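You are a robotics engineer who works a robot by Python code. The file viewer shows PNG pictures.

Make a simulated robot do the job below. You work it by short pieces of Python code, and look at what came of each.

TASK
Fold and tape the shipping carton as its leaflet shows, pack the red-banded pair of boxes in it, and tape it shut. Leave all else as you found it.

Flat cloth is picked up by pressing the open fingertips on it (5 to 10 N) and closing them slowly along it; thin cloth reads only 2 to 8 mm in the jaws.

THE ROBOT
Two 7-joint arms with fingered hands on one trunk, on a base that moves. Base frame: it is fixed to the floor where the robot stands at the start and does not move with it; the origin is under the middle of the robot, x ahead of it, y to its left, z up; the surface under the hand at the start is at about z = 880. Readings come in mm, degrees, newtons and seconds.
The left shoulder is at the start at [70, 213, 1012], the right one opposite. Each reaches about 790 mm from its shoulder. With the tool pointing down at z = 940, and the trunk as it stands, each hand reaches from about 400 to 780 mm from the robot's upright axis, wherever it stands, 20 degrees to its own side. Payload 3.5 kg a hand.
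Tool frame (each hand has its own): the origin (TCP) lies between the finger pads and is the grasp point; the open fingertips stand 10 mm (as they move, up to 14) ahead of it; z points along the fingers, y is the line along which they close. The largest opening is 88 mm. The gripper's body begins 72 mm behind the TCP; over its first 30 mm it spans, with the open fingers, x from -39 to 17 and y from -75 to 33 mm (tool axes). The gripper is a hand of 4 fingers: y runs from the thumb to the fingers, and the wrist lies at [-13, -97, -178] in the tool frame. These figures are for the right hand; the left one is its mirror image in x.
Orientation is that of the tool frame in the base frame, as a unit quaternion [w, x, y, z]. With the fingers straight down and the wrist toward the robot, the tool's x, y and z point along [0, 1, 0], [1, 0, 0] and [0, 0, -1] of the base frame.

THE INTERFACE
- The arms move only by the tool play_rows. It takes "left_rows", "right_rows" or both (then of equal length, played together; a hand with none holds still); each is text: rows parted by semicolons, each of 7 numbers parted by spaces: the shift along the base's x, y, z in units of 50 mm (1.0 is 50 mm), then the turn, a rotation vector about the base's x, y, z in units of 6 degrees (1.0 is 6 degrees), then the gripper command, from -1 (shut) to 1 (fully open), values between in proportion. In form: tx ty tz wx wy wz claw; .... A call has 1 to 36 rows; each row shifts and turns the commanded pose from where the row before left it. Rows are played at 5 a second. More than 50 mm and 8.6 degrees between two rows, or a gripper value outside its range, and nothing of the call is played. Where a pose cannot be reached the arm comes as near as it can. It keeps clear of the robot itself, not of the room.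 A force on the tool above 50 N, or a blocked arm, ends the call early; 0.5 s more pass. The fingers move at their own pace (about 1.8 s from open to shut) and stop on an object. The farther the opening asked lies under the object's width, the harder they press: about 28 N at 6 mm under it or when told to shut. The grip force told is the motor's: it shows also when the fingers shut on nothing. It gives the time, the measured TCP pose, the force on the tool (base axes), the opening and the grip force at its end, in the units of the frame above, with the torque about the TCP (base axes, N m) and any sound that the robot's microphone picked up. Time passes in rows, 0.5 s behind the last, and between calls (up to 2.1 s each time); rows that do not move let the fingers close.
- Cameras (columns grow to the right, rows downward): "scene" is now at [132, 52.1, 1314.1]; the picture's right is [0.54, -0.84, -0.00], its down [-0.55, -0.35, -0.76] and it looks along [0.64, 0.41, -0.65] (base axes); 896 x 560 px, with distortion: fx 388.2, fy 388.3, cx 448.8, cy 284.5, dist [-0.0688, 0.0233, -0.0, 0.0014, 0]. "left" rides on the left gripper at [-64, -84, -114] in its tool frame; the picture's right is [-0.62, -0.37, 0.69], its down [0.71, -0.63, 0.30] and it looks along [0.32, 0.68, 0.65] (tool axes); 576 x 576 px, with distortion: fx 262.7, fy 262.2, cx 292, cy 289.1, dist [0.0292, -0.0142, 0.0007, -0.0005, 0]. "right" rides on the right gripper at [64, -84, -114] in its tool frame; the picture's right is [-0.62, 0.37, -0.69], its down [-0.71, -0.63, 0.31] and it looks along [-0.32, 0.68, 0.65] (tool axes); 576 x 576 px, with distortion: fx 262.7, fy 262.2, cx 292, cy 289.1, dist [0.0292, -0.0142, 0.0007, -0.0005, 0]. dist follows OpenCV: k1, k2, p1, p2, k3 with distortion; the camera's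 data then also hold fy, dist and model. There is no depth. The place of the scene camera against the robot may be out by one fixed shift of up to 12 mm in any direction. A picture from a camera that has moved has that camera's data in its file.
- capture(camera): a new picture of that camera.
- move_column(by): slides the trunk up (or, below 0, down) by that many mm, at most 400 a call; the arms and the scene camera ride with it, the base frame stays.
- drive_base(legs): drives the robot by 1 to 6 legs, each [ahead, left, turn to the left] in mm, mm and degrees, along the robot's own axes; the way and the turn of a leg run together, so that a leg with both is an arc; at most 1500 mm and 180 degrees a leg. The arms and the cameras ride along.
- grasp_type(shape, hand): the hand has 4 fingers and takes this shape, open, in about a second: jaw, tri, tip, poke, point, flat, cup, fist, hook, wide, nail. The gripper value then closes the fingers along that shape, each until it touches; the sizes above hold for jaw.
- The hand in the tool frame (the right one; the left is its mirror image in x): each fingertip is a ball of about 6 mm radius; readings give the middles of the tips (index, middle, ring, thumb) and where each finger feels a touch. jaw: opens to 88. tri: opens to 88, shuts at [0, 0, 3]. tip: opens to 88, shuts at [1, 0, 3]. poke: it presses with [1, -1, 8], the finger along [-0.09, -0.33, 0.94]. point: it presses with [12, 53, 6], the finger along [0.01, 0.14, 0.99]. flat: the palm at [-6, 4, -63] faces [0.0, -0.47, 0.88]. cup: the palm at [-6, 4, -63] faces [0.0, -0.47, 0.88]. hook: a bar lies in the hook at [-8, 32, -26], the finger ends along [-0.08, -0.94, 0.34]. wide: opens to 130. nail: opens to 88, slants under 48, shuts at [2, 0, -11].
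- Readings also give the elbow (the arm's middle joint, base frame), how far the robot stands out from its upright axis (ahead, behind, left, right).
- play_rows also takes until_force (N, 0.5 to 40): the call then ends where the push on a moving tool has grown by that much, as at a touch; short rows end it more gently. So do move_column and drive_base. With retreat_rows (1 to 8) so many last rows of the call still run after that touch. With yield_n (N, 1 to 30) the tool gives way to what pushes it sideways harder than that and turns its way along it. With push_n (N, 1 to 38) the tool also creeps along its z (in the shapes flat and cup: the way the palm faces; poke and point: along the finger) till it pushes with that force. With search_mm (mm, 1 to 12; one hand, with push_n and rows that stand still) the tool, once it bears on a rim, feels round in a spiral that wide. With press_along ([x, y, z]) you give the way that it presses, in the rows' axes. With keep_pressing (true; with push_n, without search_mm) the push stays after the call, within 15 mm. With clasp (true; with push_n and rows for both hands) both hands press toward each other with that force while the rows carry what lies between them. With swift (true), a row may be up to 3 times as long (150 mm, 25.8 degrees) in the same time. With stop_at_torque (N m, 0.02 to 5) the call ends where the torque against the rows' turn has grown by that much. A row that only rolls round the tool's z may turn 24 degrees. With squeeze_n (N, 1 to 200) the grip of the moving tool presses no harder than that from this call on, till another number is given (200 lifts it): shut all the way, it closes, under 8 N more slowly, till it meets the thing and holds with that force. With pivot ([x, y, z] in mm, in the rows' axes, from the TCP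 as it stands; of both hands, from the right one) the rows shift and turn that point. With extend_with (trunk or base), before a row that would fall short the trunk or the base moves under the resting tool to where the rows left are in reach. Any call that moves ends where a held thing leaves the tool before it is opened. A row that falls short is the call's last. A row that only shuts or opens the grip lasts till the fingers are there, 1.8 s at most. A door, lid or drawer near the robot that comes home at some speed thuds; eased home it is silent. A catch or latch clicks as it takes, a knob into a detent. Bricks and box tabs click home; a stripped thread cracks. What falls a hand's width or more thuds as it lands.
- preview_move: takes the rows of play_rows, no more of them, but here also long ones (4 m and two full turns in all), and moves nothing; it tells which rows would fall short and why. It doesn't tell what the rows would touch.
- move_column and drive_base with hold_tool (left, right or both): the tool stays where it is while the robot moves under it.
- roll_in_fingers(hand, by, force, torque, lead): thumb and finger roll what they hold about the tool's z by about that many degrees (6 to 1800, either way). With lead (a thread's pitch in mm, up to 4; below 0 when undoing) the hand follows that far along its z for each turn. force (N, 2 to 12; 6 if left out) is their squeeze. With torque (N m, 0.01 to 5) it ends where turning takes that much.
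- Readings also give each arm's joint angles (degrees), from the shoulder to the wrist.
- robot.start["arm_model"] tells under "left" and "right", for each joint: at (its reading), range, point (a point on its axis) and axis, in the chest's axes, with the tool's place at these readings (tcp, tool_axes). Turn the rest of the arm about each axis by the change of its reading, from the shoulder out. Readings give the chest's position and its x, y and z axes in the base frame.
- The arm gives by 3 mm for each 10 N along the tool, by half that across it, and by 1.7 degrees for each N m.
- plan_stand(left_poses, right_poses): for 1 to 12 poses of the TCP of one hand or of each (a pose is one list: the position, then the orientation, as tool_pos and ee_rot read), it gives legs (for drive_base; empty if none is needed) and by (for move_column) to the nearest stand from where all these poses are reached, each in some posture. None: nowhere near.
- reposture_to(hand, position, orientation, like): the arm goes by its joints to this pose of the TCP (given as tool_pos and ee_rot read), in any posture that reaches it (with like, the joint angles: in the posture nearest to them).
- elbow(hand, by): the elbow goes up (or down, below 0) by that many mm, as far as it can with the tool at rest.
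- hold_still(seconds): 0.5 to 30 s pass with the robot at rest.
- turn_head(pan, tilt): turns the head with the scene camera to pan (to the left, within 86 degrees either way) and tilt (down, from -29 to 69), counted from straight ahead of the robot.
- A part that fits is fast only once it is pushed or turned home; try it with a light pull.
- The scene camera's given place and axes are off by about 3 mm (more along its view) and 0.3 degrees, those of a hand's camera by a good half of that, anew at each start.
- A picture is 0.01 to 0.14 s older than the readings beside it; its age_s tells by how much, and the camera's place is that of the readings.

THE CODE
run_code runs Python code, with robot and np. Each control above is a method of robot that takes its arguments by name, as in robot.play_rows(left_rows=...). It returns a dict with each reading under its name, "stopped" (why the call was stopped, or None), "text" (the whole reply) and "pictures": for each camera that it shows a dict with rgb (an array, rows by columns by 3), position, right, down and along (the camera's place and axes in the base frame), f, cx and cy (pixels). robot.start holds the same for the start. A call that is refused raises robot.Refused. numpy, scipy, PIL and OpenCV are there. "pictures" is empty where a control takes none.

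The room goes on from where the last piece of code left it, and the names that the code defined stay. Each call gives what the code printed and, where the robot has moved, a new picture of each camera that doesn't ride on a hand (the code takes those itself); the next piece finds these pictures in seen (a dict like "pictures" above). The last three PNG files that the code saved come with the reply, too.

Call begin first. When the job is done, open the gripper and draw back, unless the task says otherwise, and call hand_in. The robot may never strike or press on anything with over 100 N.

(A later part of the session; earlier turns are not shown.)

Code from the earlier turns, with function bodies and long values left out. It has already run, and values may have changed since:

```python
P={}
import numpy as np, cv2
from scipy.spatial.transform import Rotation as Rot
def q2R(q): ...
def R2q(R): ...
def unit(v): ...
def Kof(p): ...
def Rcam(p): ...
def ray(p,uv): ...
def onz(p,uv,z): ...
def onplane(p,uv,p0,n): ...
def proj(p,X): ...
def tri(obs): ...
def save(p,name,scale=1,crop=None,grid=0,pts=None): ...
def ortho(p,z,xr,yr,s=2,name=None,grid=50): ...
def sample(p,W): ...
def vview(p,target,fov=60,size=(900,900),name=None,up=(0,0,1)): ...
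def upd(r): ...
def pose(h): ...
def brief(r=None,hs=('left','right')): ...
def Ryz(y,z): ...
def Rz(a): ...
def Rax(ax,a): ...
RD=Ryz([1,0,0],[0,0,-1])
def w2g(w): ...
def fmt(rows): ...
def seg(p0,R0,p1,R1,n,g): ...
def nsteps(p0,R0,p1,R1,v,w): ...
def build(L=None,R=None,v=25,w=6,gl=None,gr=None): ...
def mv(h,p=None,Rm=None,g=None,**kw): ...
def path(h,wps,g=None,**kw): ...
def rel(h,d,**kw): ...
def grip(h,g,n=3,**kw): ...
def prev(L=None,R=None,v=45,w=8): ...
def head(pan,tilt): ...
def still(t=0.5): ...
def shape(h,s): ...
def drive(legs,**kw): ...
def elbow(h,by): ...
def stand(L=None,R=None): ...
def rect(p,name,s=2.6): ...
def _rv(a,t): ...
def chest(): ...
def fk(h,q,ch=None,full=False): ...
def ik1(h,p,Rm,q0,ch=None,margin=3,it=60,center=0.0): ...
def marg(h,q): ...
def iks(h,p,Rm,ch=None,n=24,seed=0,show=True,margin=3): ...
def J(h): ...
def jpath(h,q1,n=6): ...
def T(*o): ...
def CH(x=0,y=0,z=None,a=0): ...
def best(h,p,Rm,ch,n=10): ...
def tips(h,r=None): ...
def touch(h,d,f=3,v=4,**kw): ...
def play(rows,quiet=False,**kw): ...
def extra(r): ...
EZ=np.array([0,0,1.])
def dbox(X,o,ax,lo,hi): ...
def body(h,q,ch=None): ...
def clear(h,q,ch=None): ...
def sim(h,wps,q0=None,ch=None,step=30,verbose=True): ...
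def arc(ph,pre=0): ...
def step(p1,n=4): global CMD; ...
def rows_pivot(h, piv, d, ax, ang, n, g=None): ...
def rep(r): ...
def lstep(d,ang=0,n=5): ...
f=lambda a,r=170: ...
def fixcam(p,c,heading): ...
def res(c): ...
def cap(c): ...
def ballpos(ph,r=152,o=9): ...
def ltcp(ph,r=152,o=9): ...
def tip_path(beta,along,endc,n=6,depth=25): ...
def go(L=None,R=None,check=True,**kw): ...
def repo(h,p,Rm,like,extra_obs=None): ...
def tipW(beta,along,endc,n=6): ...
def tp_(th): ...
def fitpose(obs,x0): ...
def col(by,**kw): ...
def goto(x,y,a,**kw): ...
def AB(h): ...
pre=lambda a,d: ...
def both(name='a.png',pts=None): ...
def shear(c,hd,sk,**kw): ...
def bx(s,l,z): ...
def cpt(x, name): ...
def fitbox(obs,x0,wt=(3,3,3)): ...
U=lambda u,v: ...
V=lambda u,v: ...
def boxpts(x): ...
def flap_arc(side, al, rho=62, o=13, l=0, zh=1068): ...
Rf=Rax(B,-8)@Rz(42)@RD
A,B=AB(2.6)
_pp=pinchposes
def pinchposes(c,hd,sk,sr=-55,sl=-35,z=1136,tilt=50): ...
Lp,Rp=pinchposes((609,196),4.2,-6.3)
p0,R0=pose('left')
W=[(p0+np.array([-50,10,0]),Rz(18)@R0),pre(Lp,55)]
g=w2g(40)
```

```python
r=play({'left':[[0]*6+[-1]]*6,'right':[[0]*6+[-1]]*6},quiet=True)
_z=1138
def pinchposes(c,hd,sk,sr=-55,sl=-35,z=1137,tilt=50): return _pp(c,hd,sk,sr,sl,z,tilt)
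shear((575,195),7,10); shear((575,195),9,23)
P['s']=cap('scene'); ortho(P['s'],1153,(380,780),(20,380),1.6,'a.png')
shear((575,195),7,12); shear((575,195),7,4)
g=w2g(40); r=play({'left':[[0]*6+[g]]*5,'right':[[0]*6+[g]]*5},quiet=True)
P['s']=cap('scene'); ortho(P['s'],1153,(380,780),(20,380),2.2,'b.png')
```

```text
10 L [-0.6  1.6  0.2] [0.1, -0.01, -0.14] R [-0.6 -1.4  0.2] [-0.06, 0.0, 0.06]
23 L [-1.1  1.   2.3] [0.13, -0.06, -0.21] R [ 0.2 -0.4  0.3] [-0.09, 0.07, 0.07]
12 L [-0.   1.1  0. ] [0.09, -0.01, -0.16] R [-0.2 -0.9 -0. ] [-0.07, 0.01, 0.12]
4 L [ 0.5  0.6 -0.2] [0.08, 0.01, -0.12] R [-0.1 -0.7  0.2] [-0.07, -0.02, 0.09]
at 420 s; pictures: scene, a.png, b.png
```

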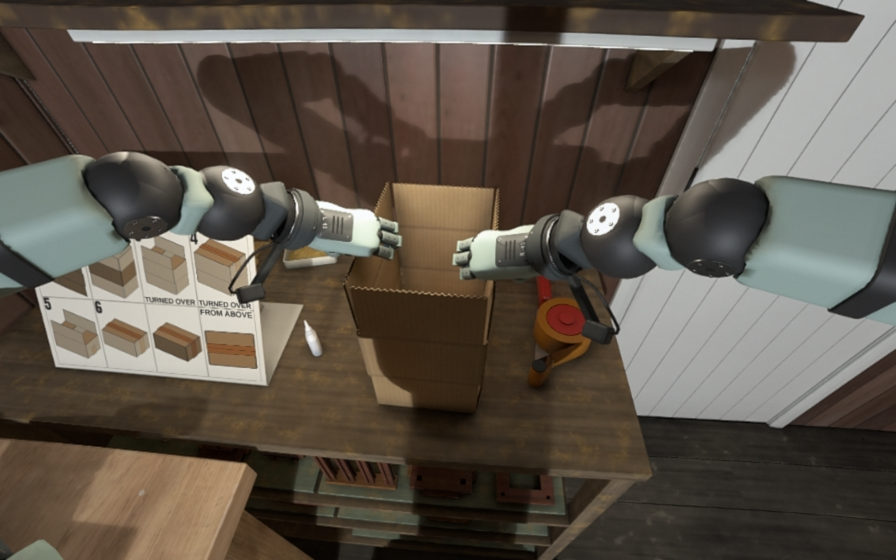

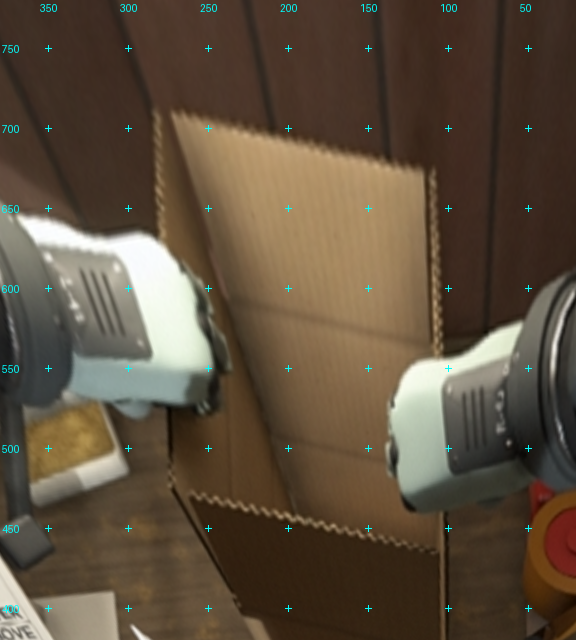

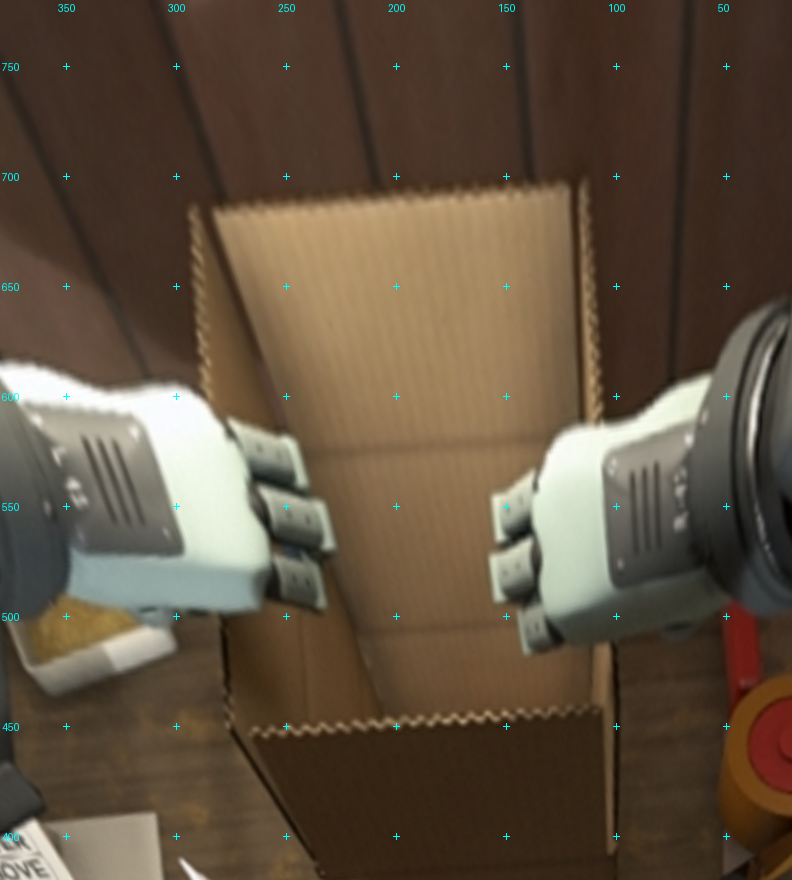

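```python
A,B=AB(4.1); BC=np.array([571,195,0.])
Lp,Rp=pose('left'),pose('right')
go(L=pre(Lp,55),R=pre(Rp,55),v=15,quiet=True)
play({'left':[[0]*6+[-1]]*4,'right':[[0]*6+[-1]]*4},quiet=True)
Rf=Rax(B,-8)@Rz(41)@RD
RLf=Ryz(0.55*A-0.83*B,0.30*A-0.30*B-0.9*EZ)
WL=[(bx(0,90,1178),RLf),(bx(165,30,1176),RLf),(flap_arc(1,0,62,45,l=5),RLf)]
WR=[(bx(-140,-70,1185),Ryz(A+B*2,A*0.4-EZ)),(bx(-175,-20,1178),Rf),(flap_arc(-1,0,65,58,l=0),Rf)]
q,_,_,_=sim('left',WL); sim('right',WR)
FL=[(flap_arc(1,a,l=5),RLf) for a in (10,30,50,70)]; FR=[(flap_arc(-1,a,o=22 if a<40 else 15),Rf) for a in (10,30,50,70)]
sim('left',FL+[(flap_arc(1,112,l=5),RLf)],q)
prev(L=WL+FL,R=WR+FR)
```

```text
sim left: err 0 margin 20 q [107, 26, 63, 47, 15, -38, -86] elb [ 349.  394. 1269.] {'shelf': 30}
 sim right: err 0 margin 25 q [137, 5, 82, 117, 57, 3, -13] elb [ 282. -135. 1413.] {}
 sim left: err 0 margin 53 q [109, 47, 62, 91, 12, -12, -88] elb [ 293.  488. 1258.] {}
every row is in reach
left fingertips at the last pose, as now bent (base frame): [[634.0, 200.0, 1097.0], [644.0, 208.0, 1099.0], [656.0, 216.0, 1103.0], [639.0, 200.0, 1103.0]]
right fingertips at the last pose, as now bent (base frame): [[504.0, 194.0, 1101.0], [513.0, 183.0, 1102.0], [523.0, 174.0, 1106.0], [509.0, 190.0, 1105.0]]
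at 425 s; pictures: scene
```

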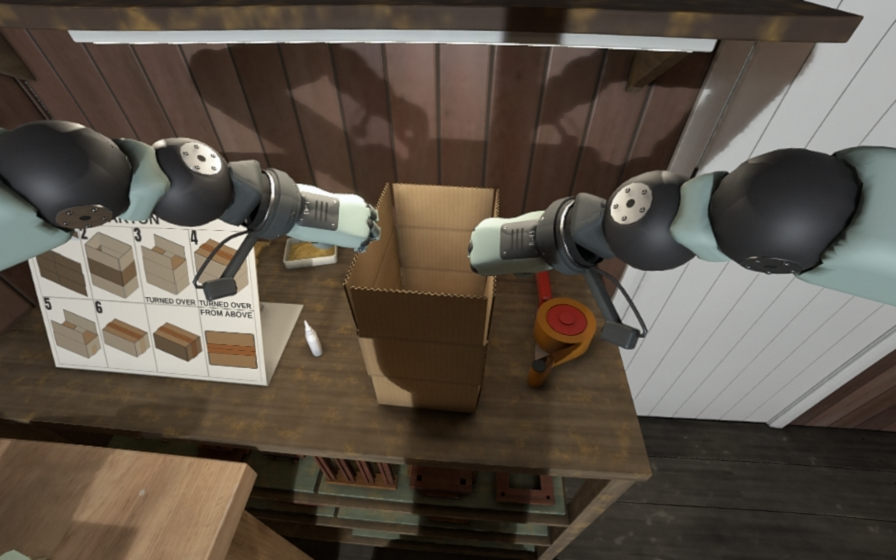

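```python
def handpts(h,p,Rm):
    sx=1 if h=='right' else -1
    L=[((68*sx,-90,-120),26),((30*sx,-85,-125),14),((-10*sx,-50,-115),40),((-12*sx,-75,-150),42),((-13*sx,-97,-178),45),((-10*sx,-5,-85),30),((0,-28,-55),18),((0,-15,-22),10),((-10*sx,25,-50),24)]
    return np.array([p+Rm@np.array(a,float) for a,r in L]),np.array([r for a,r in L])
def flapclear(h,p,Rm):
    X,r=handpts(h,p,Rm); o=BC
    return [np.round(dbox(X,o,[A,B,EZ],(-120,l-2,880),(120,l+2,1156))-r).astype(int).min() for l in (86,-86)]
RLv=Rax(B,-10)@Rz(4-50)@RD
def slerp(R0,R1,t): return Rot.from_rotvec(Rot.from_matrix(R1@R0.T).as_rotvec()*t).as_matrix()@R0
FL=[(flap_arc(1,a,l=-5),slerp(RLf,RLv,t)) for a,t in ((10,0.3),(30,0.6),(50,0.9),(70,1))]
for (p,Rm),(p2,R2) in zip([WL[-1]]+FL+[(flap_arc(1,112,l=-5),RLv)],[WR[-1]]+FR+[(flap_arc(-1,112),Rf)]):
    X,r=handpts('left',p,Rm); Y,s_=handpts('right',p2,R2)
    print(flapclear('left',p,Rm),flapclear('right',p2,R2),'hands',round((np.linalg.norm(X[:,None]-Y[None],axis=2)-r[:,None]-s_[None]).min()))
sim('left',WL+FL)
```

```text
[np.int64(14), np.int64(83)] [np.int64(68), np.int64(80)] hands 151
[np.int64(31), np.int64(59)] [np.int64(59), np.int64(65)] hands 61
[np.int64(38), np.int64(53)] [np.int64(59), np.int64(57)] hands 21
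[np.int64(40), np.int64(45)] [np.int64(55), np.int64(47)] hands -3
[np.int64(30), np.int64(42)] [np.int64(53), np.int64(33)] hands -19
[np.int64(5), np.int64(42)] [np.int64(53), np.int64(7)] hands -21
 sim left: err 0 margin 20 q [122, 31, 59, 82, 36, -15, -75] elb [ 313.  419. 1328.] {'shelf': 30}
at 425 s; pictures: none, as the robot has not moved
```

```python
RLs=Rax(B,-8)@Rz(4-80)@RD; Rf2=Rax(B,-8)@Rz(4+45)@RD
FL=[(flap_arc(1,a,l=0),slerp(RLf,RLs,t)) for a,t in ((10,0.3),(30,0.6),(50,0.9),(68,1))]
FR=[(flap_arc(-1,a,o=22 if a<40 else 15,l=-8),Rf2) for a in (10,30,50,68)]
for (p,Rm),(p2,R2) in zip(FL,FR):
    X,r=handpts('left',p,Rm); Y,s_=handpts('right',p2,R2)
    print(flapclear('left',p,Rm),flapclear('right',p2,R2),'hands',round((np.linalg.norm(X[:,None]-Y[None],axis=2)-r[:,None]-s_[None]).min()))
sim('left',WL+FL)
go(L=WL,R=WR,v=20,quiet=True)
P['s']=cap('scene'); save(P['s'],'a.png',2,(250,80,650,440))
for i in range(4):
    r=go(L=FL[i],R=FR[i],v=6,hold=2,quiet=True,until_force=7)
    F=np.array(r['left_contact_force']); G=np.array(r['right_contact_force']); print('L',np.array([F@A,F@B,F[2]]),'R',np.array([G@A,G@B,G[2]]))
    if r['stopped']: break
P['r']=cap('right'); P['l']=cap('left'); both('b.png')
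```

```text
[np.int64(28), np.int64(60)] [np.int64(63), np.int64(56)] hands 84
[np.int64(37), np.int64(51)] [np.int64(63), np.int64(47)] hands 62
[np.int64(39), np.int64(41)] [np.int64(59), np.int64(40)] hands 49
[np.int64(29), np.int64(37)] [np.int64(57), np.int64(28)] hands 43
 sim left: err 0 margin 20 q [122, 22, 47, 63, 25, -49, -96] elb [ 330.  382. 1329.] {'shelf': 30}
L [ 2.5 -0.3  0.5] R [-2.4 -0.6  0.5]
L [4.2 1.1 0.7] R [-5.  -0.2  0.7]
L [ 4.4 -0.5  2.1] R [-4.1 -0.6  2.6]
L [2.8 0.3 3.8] R [-3.5 -0.8  3.3]
at 437 s; pictures: scene, a.png, b.png
```

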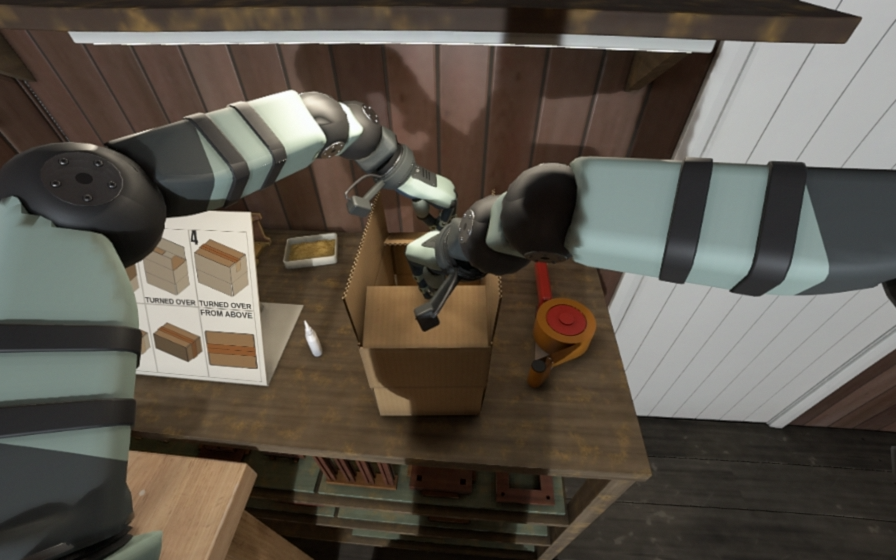

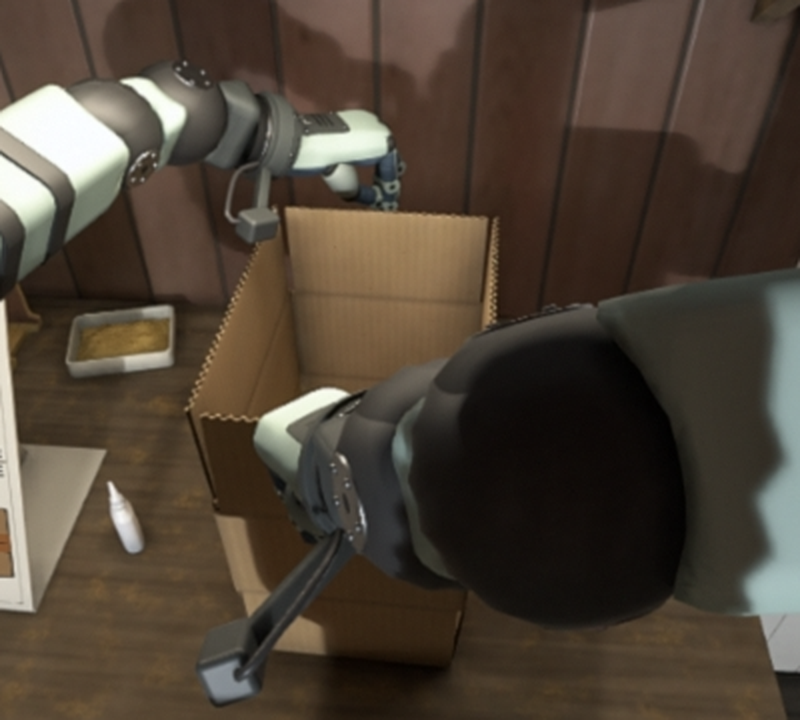

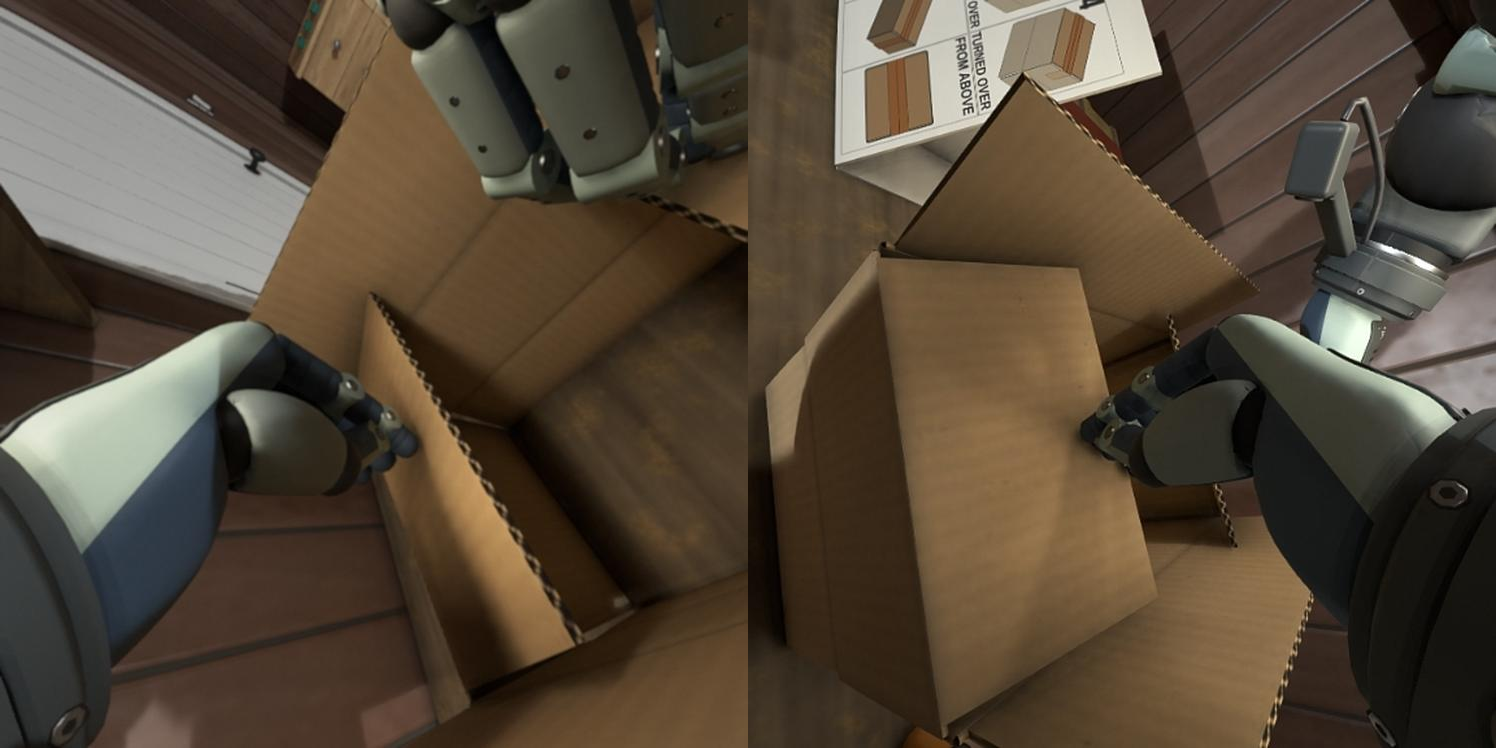

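```python
BC=np.array([565,194,0.])
def frep(r):
    F=np.array(r['left_contact_force']); G=np.array(r['right_contact_force']); print('L',np.array([F@A,F@B,F[2]]),np.array(r['left_tool_pos']),'R',np.array([G@A,G@B,G[2]]),np.array(r['right_tool_pos']),r['stopped'] or '')
r=go(L=(flap_arc(1,88,l=-10),RLs),R=(flap_arc(-1,88,l=-8),Rf2),v=6,quiet=True,until_force=6); frep(r)
r=path('right',[(flap_arc(-1,100),Rf),(flap_arc(-1,112,58),Rf)],v=5,quiet=True,until_force=6); frep(r)
r=path('right',[(flap_arc(-1,80,58),Rf),(bx(-120,-20,1160),Rf),(bx(-170,-110,1180),Rf)],v=15,quiet=True)
r=path('left',[(flap_arc(1,92,l=-10),RLv),(flap_arc(1,112,58,l=-12),RLv)],v=5,w=4,quiet=True,until_force=6); frep(r)
r=path('left',[(flap_arc(1,70,58,l=-10),RLv),(bx(40,0,1150),RLf),(bx(20,60,1185),RLf)],v=15,quiet=True)
P['r']=cap('right'); P['l']=cap('left'); both('b.png'); P['s']=cap('scene'); save(P['s'],'a.png',3,(300,150,580,440),grid=20)
```

```text
> stops so far: 2
   > stopped in row 5 (right hand): the force on the tool changed by as much as was asked; the commanded pose now lies on the row's line, as far along as the tool got
L [ 0.4 -0.5  2.8] [ 630.8  194.6 1093.2] R [0.3 0.1 2.9] [ 507.8  183.1 1093.7] stopped in row 5 (right hand): the force on the tool changed by as much as was asked; the commanded pose now lies on the row's line, as far along as the tool got
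   > stops so far: 2
   > stopped in row 4 (right hand): the force on the tool changed by as much as was asked; the commanded pose now lies on the row's line, as far along as the tool got
L [ 0.3 -1.1  2.6] [ 629.5  193.8 1094.4] R [0.1 1.6 2. ] [ 509.6  186.4 1086.2] stopped in row 4 (right hand): the force on the tool changed by as much as was asked; the commanded pose now lies on the row's line, as far along as the tool got
L [-0.7 -0.1  6.1] [ 626.9  186.3 1061.8] R [-0.  -1.4  0.3] [ 398.7   71.  1179.9]
at 449 s; pictures: scene, b.png, a.png
```

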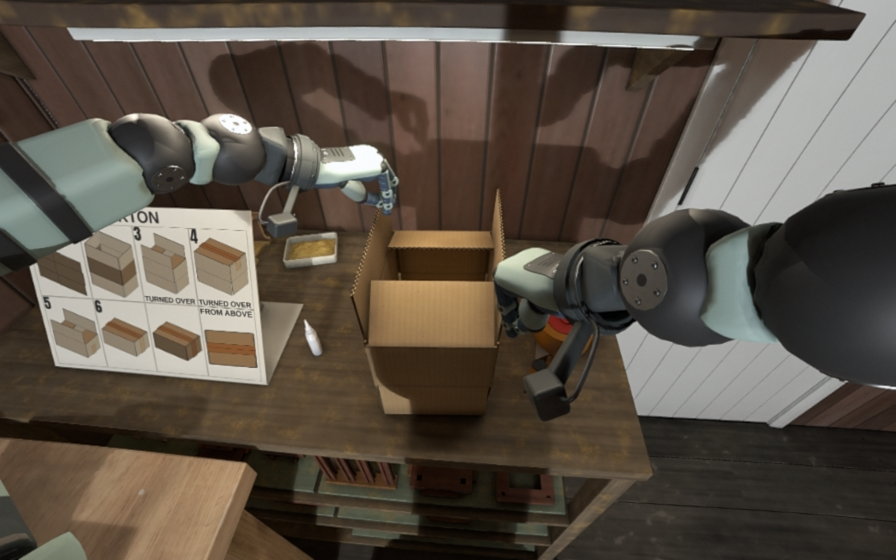

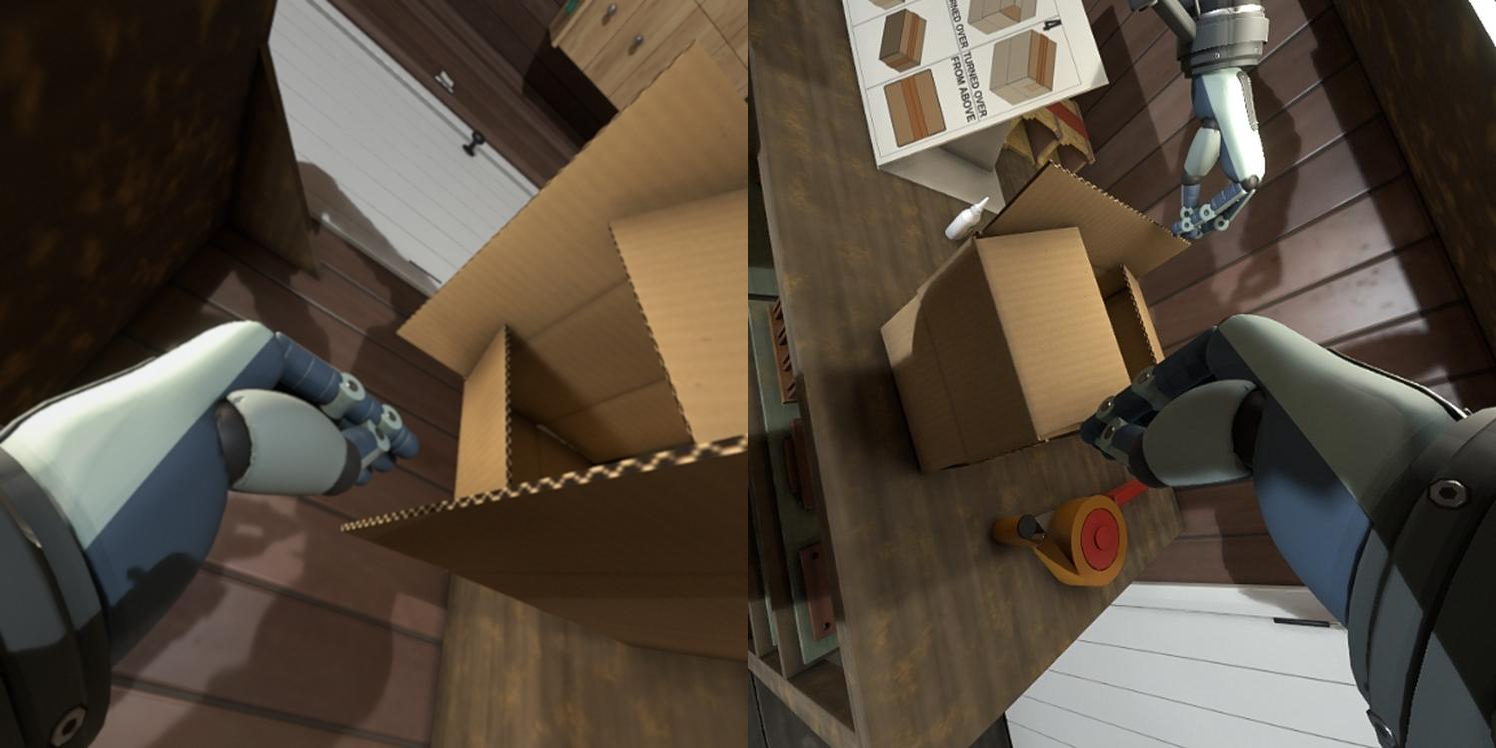

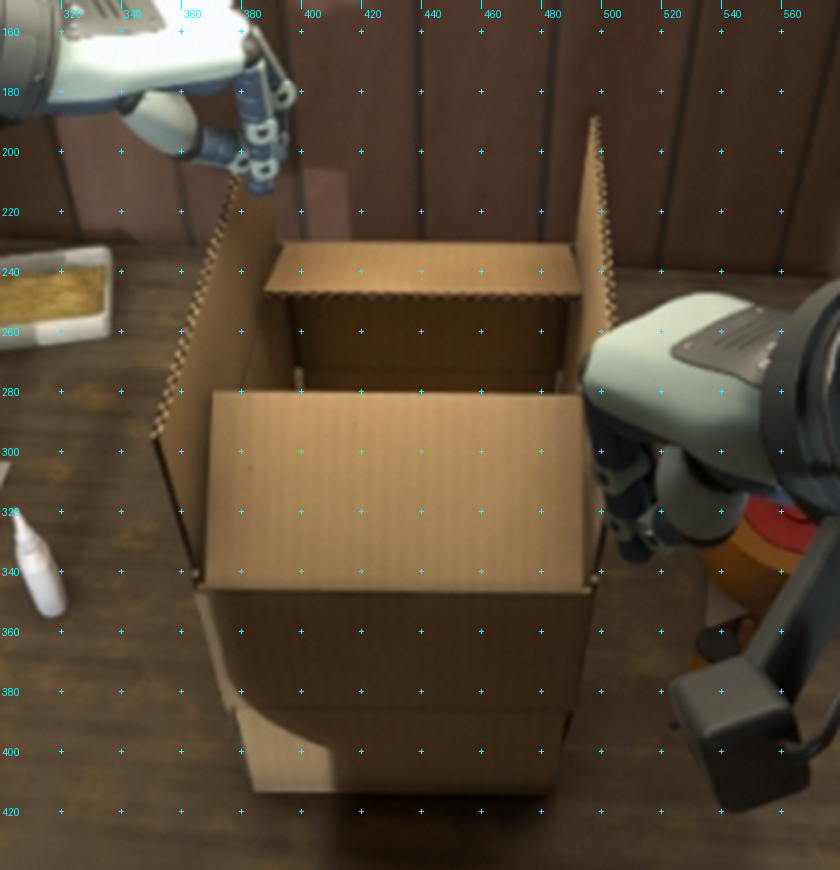

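```python
pr,pl,ps=P['r'],P['l'],P['s']
def ob(X): d=X-BC; return np.array([d@A,d@B,X[2]])
for nm,o in dict(nearTipL=[(pr,U(1077,227)),(ps,(370.5,280))],nearHingeL=[(pr,U(978,239)),(ps,(367.5,345))],nearHingeR=[(pr,U(1040,441)),(ps,(495,346.5))],farTipL=[(pr,U(1123,266)),(ps,(388,246.5))],farTipR=[(pl,V(508,326)),(ps,(493,247.5))],farHingeR=[(pl,V(464,376)),(ps,(490,230.5))],nearTipR=[(pl,V(610,223)),(ps,(496,281))],
   longRfar=[(pl,V(398,332)),(ps,(497.5,188.5))],longLnear=[(pr,U(1052,163)),(ps,(351,294.5))]).items():
    X,e=tri(o); print(nm,X,ob(X),e)
```

```text
nearTipL [ 490.4  260.8 1121.3] [ -69.6   72.  1121.3] [0.3, 0.3]
nearHingeL [ 422.9  249.2 1074.7] [-137.8   65.2 1074.7] [0.8, 0.8]
nearHingeR [ 463.6   89.8 1054.6] [-108.6  -96.7 1054.6] [0.4, 0.4]
farTipL [ 588.6  268.1 1098.5] [  28.8   72.2 1098.5] [0.5, 0.5]
farTipR [ 616.7  110.6 1097.1] [  45.6  -86.8 1097.1] [0.8, 0.8]
farHingeR [ 687.7  120.8 1077.6] [ 117.1  -81.8 1077.6] [2.3, 2.3]
nearTipR [ 523.6   99.4 1116.6] [ -48.   -91.4 1116.6] [0.6, 0.6]
longRfar [ 689.7  115.7 1157.6] [ 118.8  -87.  1157.6] [2.2, 2.2]
longLnear [ 428.1  257.4 1159.3] [-132.    73.1 1159.3] [0.2, 0.2]
at 449 s; pictures: none, as the robot has not moved
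```

```python
A,B=AB(9); BC=np.array([558,187,0.])
Rf=Rax(B,-6)@Rz(9+35)@RD; RLv=Rax(B,-6)@Rz(9-40)@RD
for a in (110,127): print(flapclear('left',flap_arc(1,a,60,l=-5,zh=1070),RLv),flapclear('right',flap_arc(-1,a,60,zh=1070),Rf))
r=path('left',[(bx(50,0,1150),RLf),(flap_arc(1,60,62,l=-5,zh=1070),RLv)],v=15,quiet=True)
r=path('left',[(flap_arc(1,a,62,l=-5,zh=1070),RLv) for a in (80,100,115,128)],v=5,quiet=True,until_force=14,hold=1); frep(r)
P['l']=cap('left'); save(P['l'],'c.png',1.3)
r=path('left',[(flap_arc(1,105,60,l=-5,zh=1070),RLv),(flap_arc(1,70,58,l=-5),RLv),(bx(40,0,1150),RLf),(bx(-10,110,1190),RLf)],v=15,quiet=True)
r=path('right',[(bx(-120,-10,1175),Rf),(flap_arc(-1,40,62,20,zh=1070),Rf)],v=15,quiet=True)
r=path('right',[(flap_arc(-1,a,62,zh=1070),Rf) for a in (60,80,100,115,128)],v=5,quiet=True,until_force=14,hold=1); frep(r)
r=path('right',[(flap_arc(-1,105,60,zh=1070),Rf),(flap_arc(-1,70,58),Rf),(bx(-120,-20,1170),Rf),(bx(-150,-150,1185),Rf)],v=15,quiet=True)
P['r']=cap('right'); P['l']=cap('left'); both('b.png'); P['s']=cap('scene'); save(P['s'],'a.png',3,(300,150,580,440),grid=20)
```

```text
[np.int64(12), np.int64(47)] [np.int64(54), np.int64(10)]
[np.int64(3), np.int64(47)] [np.int64(54), np.int64(5)]
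L [-0.6 -0.5  3.9] [ 621.4  192.2 1045.4] R [ 0.4 -0.4 -0.5] [ 400.2   71.9 1179. ] 
L [-0.2  0.3 -1.2] [ 533.   295.1 1187.1] R [ 0.7 -1.3  3.9] [ 494.8  176.5 1043.6]
at 473 s; pictures: scene, c.png, b.png, a.png
```

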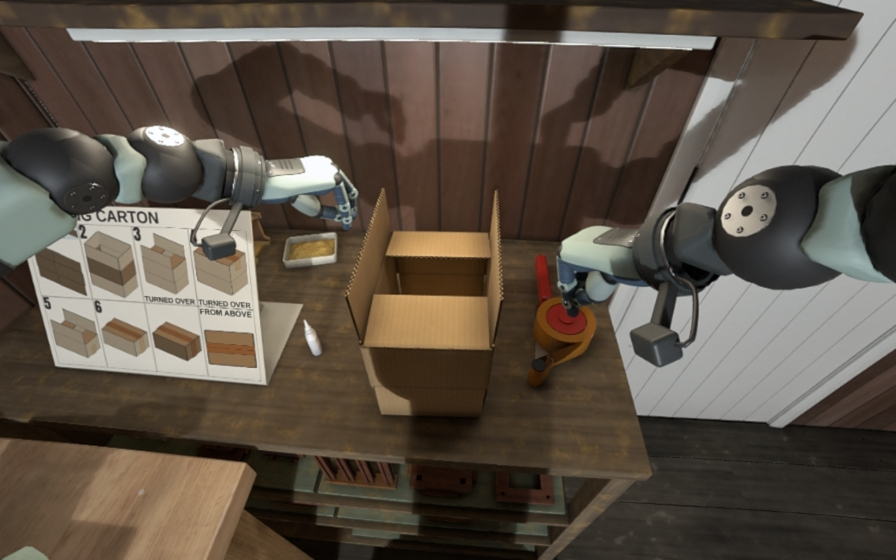

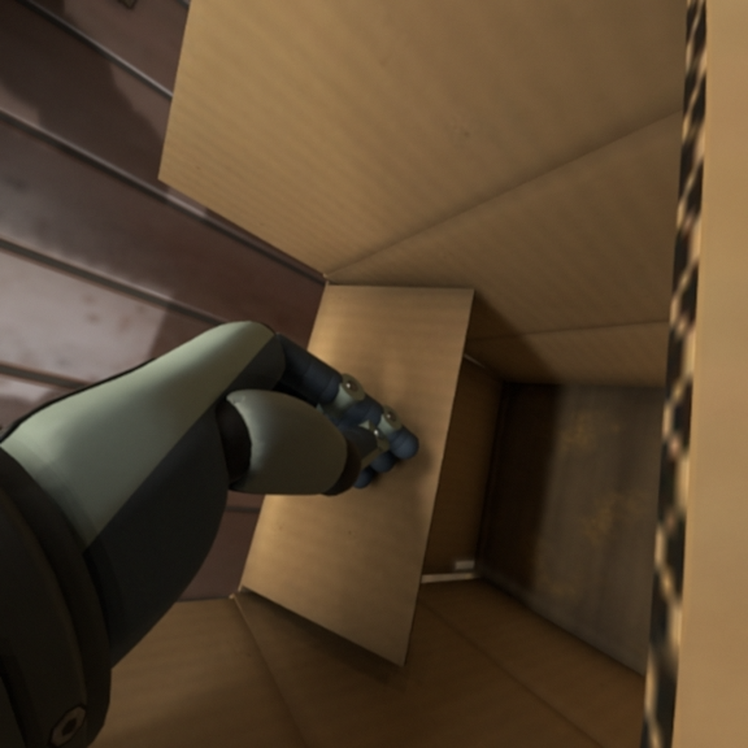

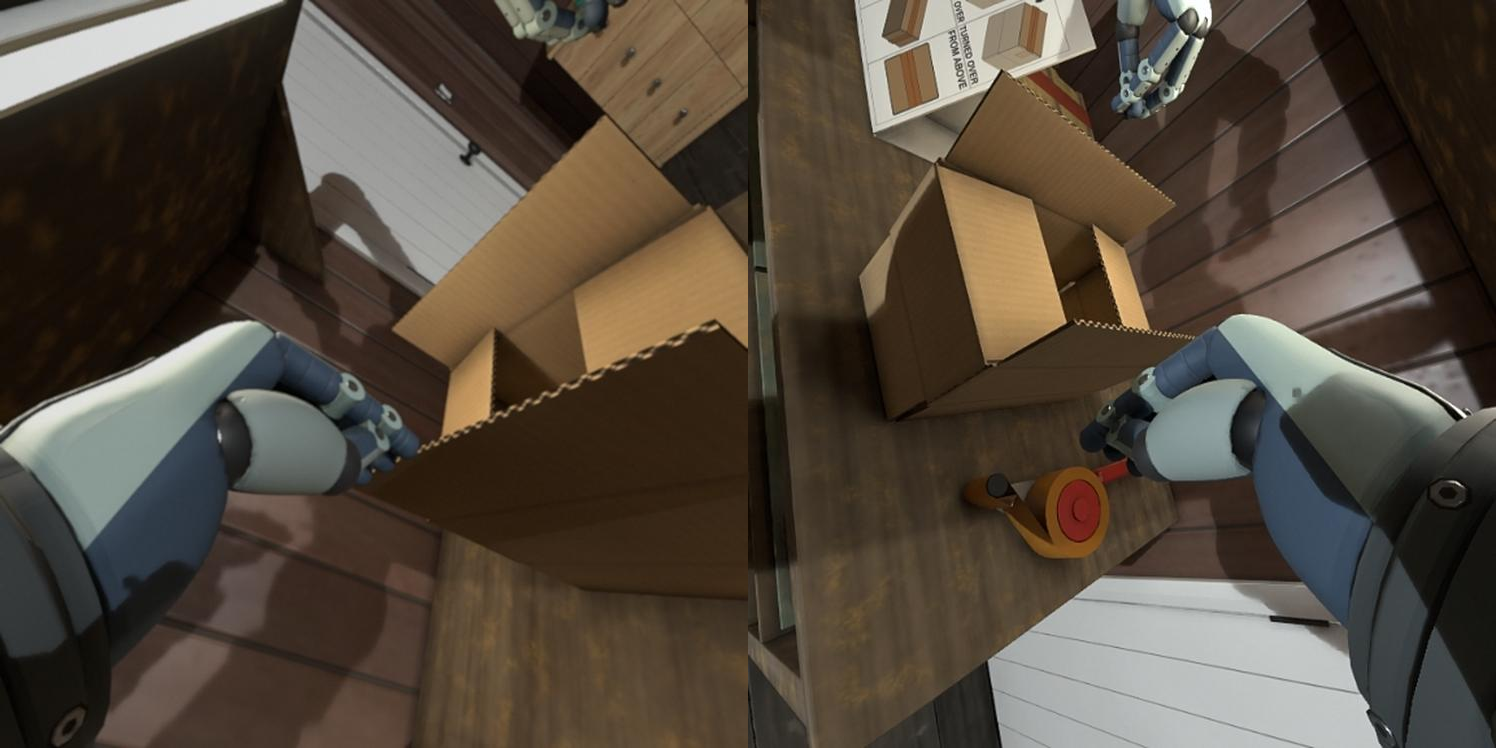

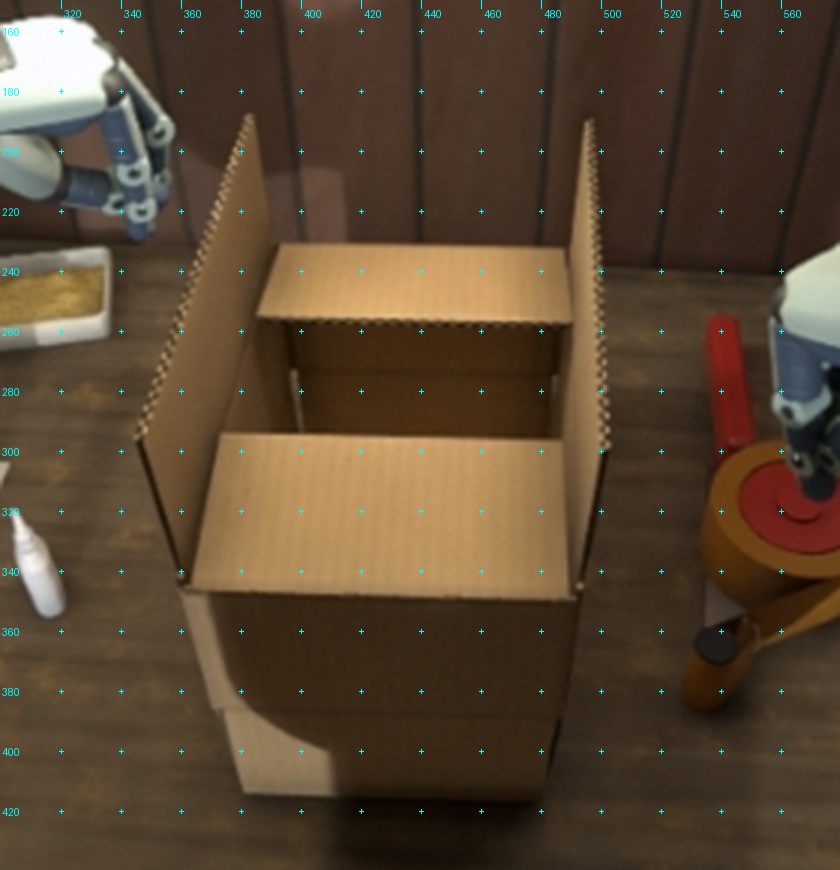

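```python
pr,pl,ps=P['r'],P['l'],P['s']
obs=[(ps,(-1,1,1071),(360.5,343)),(ps,(-1,-1,1071),(493,345)),(ps,(-1,1,965),(372,387)),(ps,(-1,-1,965),(488,388)),(ps,(1,1,1071),(390,230)),(ps,(1,-1,1071),(490,232)),
     (pr,(-1,1,1071),U(941,160)),(pr,(-1,-1,1071),U(993,364)),(pr,(1,1,1071),U(1124,245)),(pl,(1,-1,1071),V(449,369)),(pl,(-1,-1,1071),V(697,205)),(pl,(1,1,1071),V(427,520)),(pl,(1,1,965),V(582,589))]
BX=fitbox(obs,[560,190,8,0,0,0,0])
for nm,o in dict(nearTipL=[(pr,U(1031,199)),(ps,(373,294))],farTipR=[(pl,V(496,330)),(ps,(490,257))],nearTipR=[(pl,V(573,290)),(ps,(487,296))],longLnear=[(pr,U(1001,71)),(ps,(345.5,296)),(pl,V(716,322))],longRnear=[(pr,U(1074,321)),(ps,(501.5,299)),(pl,V(606,115))]).items():
    X,e=tri(o); print(nm,X,ob(X),e)
```

```text
box [554.9 190.7   7.4  -2.3   0.    0.5   2.2] res [-1, 0, 1, -1, -1, 0, -1, 0, -1, 0, -2, -1, 0, 0, 4, 1, 0, 0, 3, 3, 2, 0, 7, 0, -43, -21]
nearTipL [ 504.4  267.  1079.1] [ -40.5   87.4 1079.1] [0.6, 0.6]
farTipR [ 608.8  112.6 1085.2] [  38.6  -81.4 1085.2] [1.5, 1.5]
nearTipR [ 533.8  108.5 1077.2] [ -36.2  -73.8 1077.2] [1.8, 1.8]
longLnear [ 428.2  264.6 1156.4] [-116.1   96.9 1156.4] [2.6, 1.1, 2.9]
longRnear [ 452.8   89.9 1158.4] [-119.1  -79.5 1158.4] [2.2, 0.9, 3.0]
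at 473 s; pictures: none, as the robot has not moved
```

```python
A,B=AB(7.4); BC=np.array([555,190.7,0.])
def lflap(side,al,rho=55,o=12,s=0,zh=1073):
    a=np.radians(al); return bx(s,side*(85-(rho*np.sin(a)-o*np.cos(a))),zh+rho*np.cos(a)+o*np.sin(a))
def Rside(side,out=35,fw=20):
    z=unit(-side*B*np.sin(np.radians(out))-EZ*np.cos(np.radians(out))); z=Rax(B,-fw)@z
    return Ryz(-side*B,z)
RL_,RR_=Rside(1),Rside(-1)
WL=[(bx(0,135,1185),RL_),(lflap(1,0,62,45,s=-4),RL_)]; WR=[(bx(-20,-150,1180),RR_),(lflap(-1,0,62,45,s=4),RR_)]
FL=[(lflap(1,a,r_,s=-4),RL_) for a,r_ in ((10,62),(30,62),(50,60),(70,57),(85,55))]; FR=[(lflap(-1,a,r_,s=-4),RR_) for a,r_ in ((10,62),(30,62),(50,60),(70,57),(85,55))]
sim('left',WL+FL); sim('right',WR+FR); prev(L=WL+FL,R=WR+FR)
go(L=WL,R=WR,v=20,quiet=True)
for i in range(5):
    r=go(L=FL[i],R=FR[i],v=6,hold=1,quiet=True,until_force=14)
    F=np.array(r['left_contact_force']); G=np.array(r['right_contact_force']); print('L',np.array([F@A,F@B,F[2]]),'R',np.array([G@A,G@B,G[2]]))
    if r['stopped']: break
P['r']=cap('right'); P['l']=cap('left'); both('b.png')
```

```text
sim left: err 0 margin 27 q [114, 58, 54, 95, -4, -42, -112] elb [ 249.  526. 1251.] {'shelf': 66, 'leaflet': 69}
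 sim right: err 0 margin 23 q [101, 23, 70, 77, -2, -39, -108] elb [ 356. -229. 1237.] {}
every row is in reach
left fingertips at the last pose, as now bent (base frame): [[542.0, 224.0, 1084.0], [556.0, 222.0, 1090.0], [567.0, 223.0, 1098.0], [545.0, 217.0, 1095.0]]
right fingertips at the last pose, as now bent (base frame): [[552.0, 154.0, 1086.0], [563.0, 163.0, 1092.0], [575.0, 163.0, 1099.0], [553.0, 164.0, 1098.0]]
L [-0.8  2.7  0.4] R [ 0.1 -3.4 -1.1]
   > right_touch: [-, [-11.0, 13.7, -1.1], -, -]
   > stops so far: 2
   > stopped in row 4 (left hand): the force on the tool changed by as much as was asked; the commanded pose now lies on the row's line, as far along as the tool got
L [0.1 5.  1.1] R [ 0.2 -4.1  1.8]
at 481 s; pictures: scene, b.png
```

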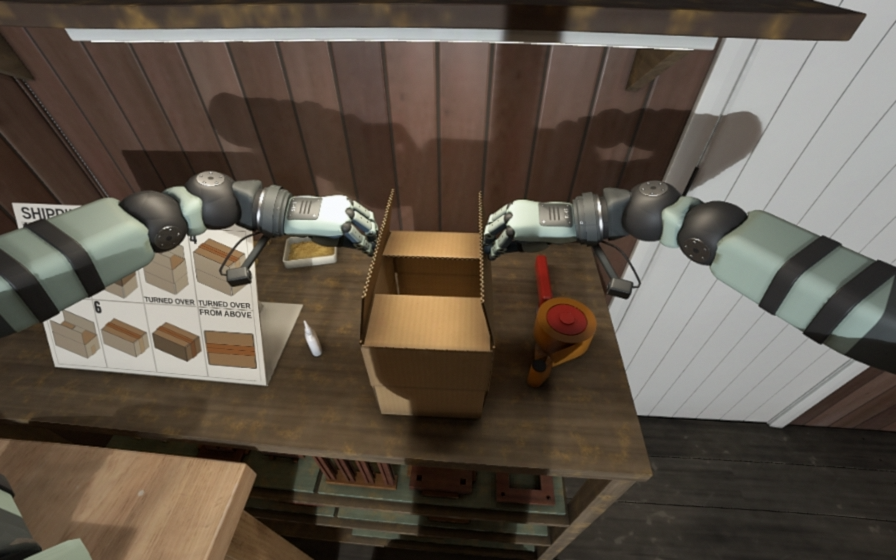

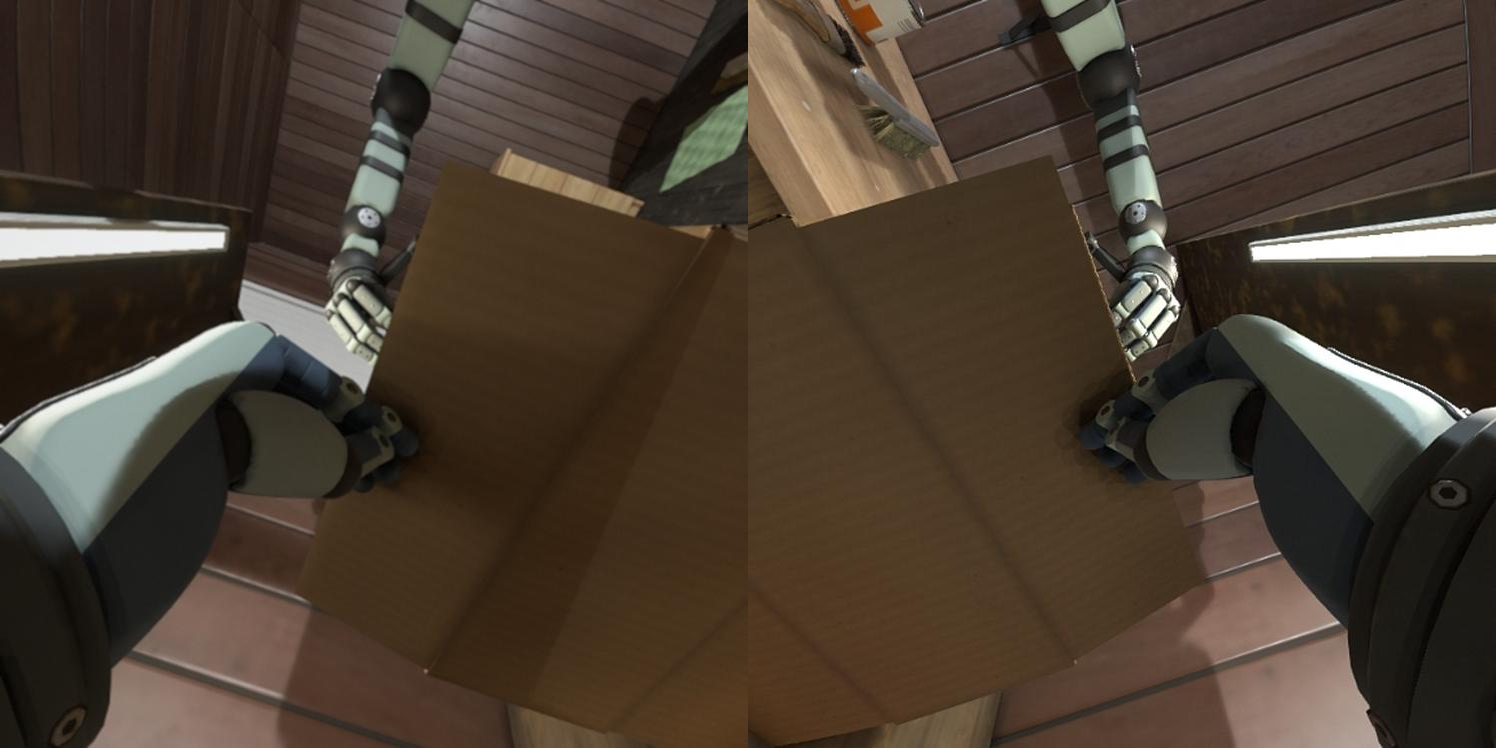

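```python
go(L=WL[::-1],R=WR[::-1],v=12,quiet=True)
P['s']=cap('scene'); save(P['s'],'c.png',3,(300,150,580,440),grid=20,pts=[bx(i*120,j*85,1073) for i in (-1,1) for j in (-1,1)])
Rf=Rax(B,-4)@Rz(7.4+30)@RD; RLv=Rax(B,-4)@Rz(7.4-30)@RD
print(flapclear('left',flap_arc(1,142,64,l=-12,zh=1070),RLv),flapclear('right',flap_arc(-1,139,64,l=10,zh=1070),Rf))
r=path('left',[(bx(20,60,1185),RLf),(bx(50,-5,1150),slerp(RLf,RLv,0.4)),(flap_arc(1,75,62,l=-10,zh=1070),RLv)],v=15,quiet=True)
r=path('left',[(flap_arc(1,a,64,l=-12,zh=1070),RLv) for a in (100,120,132,142)],v=5,quiet=True,until_force=14,hold=1); frep(r)
P['l']=cap('left'); save(P['l'],'b.png',1.3)
r=path('left',[(flap_arc(1,120,62,l=-12,zh=1070),RLv),(flap_arc(1,100,60,l=-10,zh=1070),RLv),(flap_arc(1,70,58,l=-5),RLv),(bx(40,0,1150),RLf),(bx(-10,120,1190),RLf)],v=15,quiet=True)
r=path('right',[(bx(-90,-40,1185),Rf),(flap_arc(-1,70,62,l=8,zh=1070),Rf)],v=15,quiet=True)
r=path('right',[(flap_arc(-1,a,64,l=10,zh=1070),Rf) for a in (100,120,130,139)],v=5,quiet=True,until_force=14,hold=1); frep(r)
r=path('right',[(flap_arc(-1,120,62,l=10,zh=1070),Rf),(flap_arc(-1,100,60,l=8,zh=1070),Rf),(flap_arc(-1,70,58),Rf),(bx(-90,-20,1175),Rf),(bx(-120,-160,1185),Rf)],v=15,quiet=True)
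P['r']=cap('right'); P['l']=cap('left'); both('a.png'); P['s']=cap('scene'); save(P['s'],'c.png',3,(300,150,580,440),grid=20,pts=[bx(i*120,j*85,1073) for i in (-1,1) for j in (-1,1)])
```

```text
[np.int64(9), np.int64(32)] [np.int64(46), np.int64(11)]
L [-2.1 -0.3  5.2] [ 625.6  186.4 1029. ] R [-0.5  0.3  0.8] [ 552.4   38.  1179.6] 
L [0.7 0.1 0.7] [ 531.   310.3 1188.5] R [ 2.6 -0.   9.1] [ 487.8  194.9 1035.6]
at 516 s; pictures: scene, b.png, a.png, c.png
```

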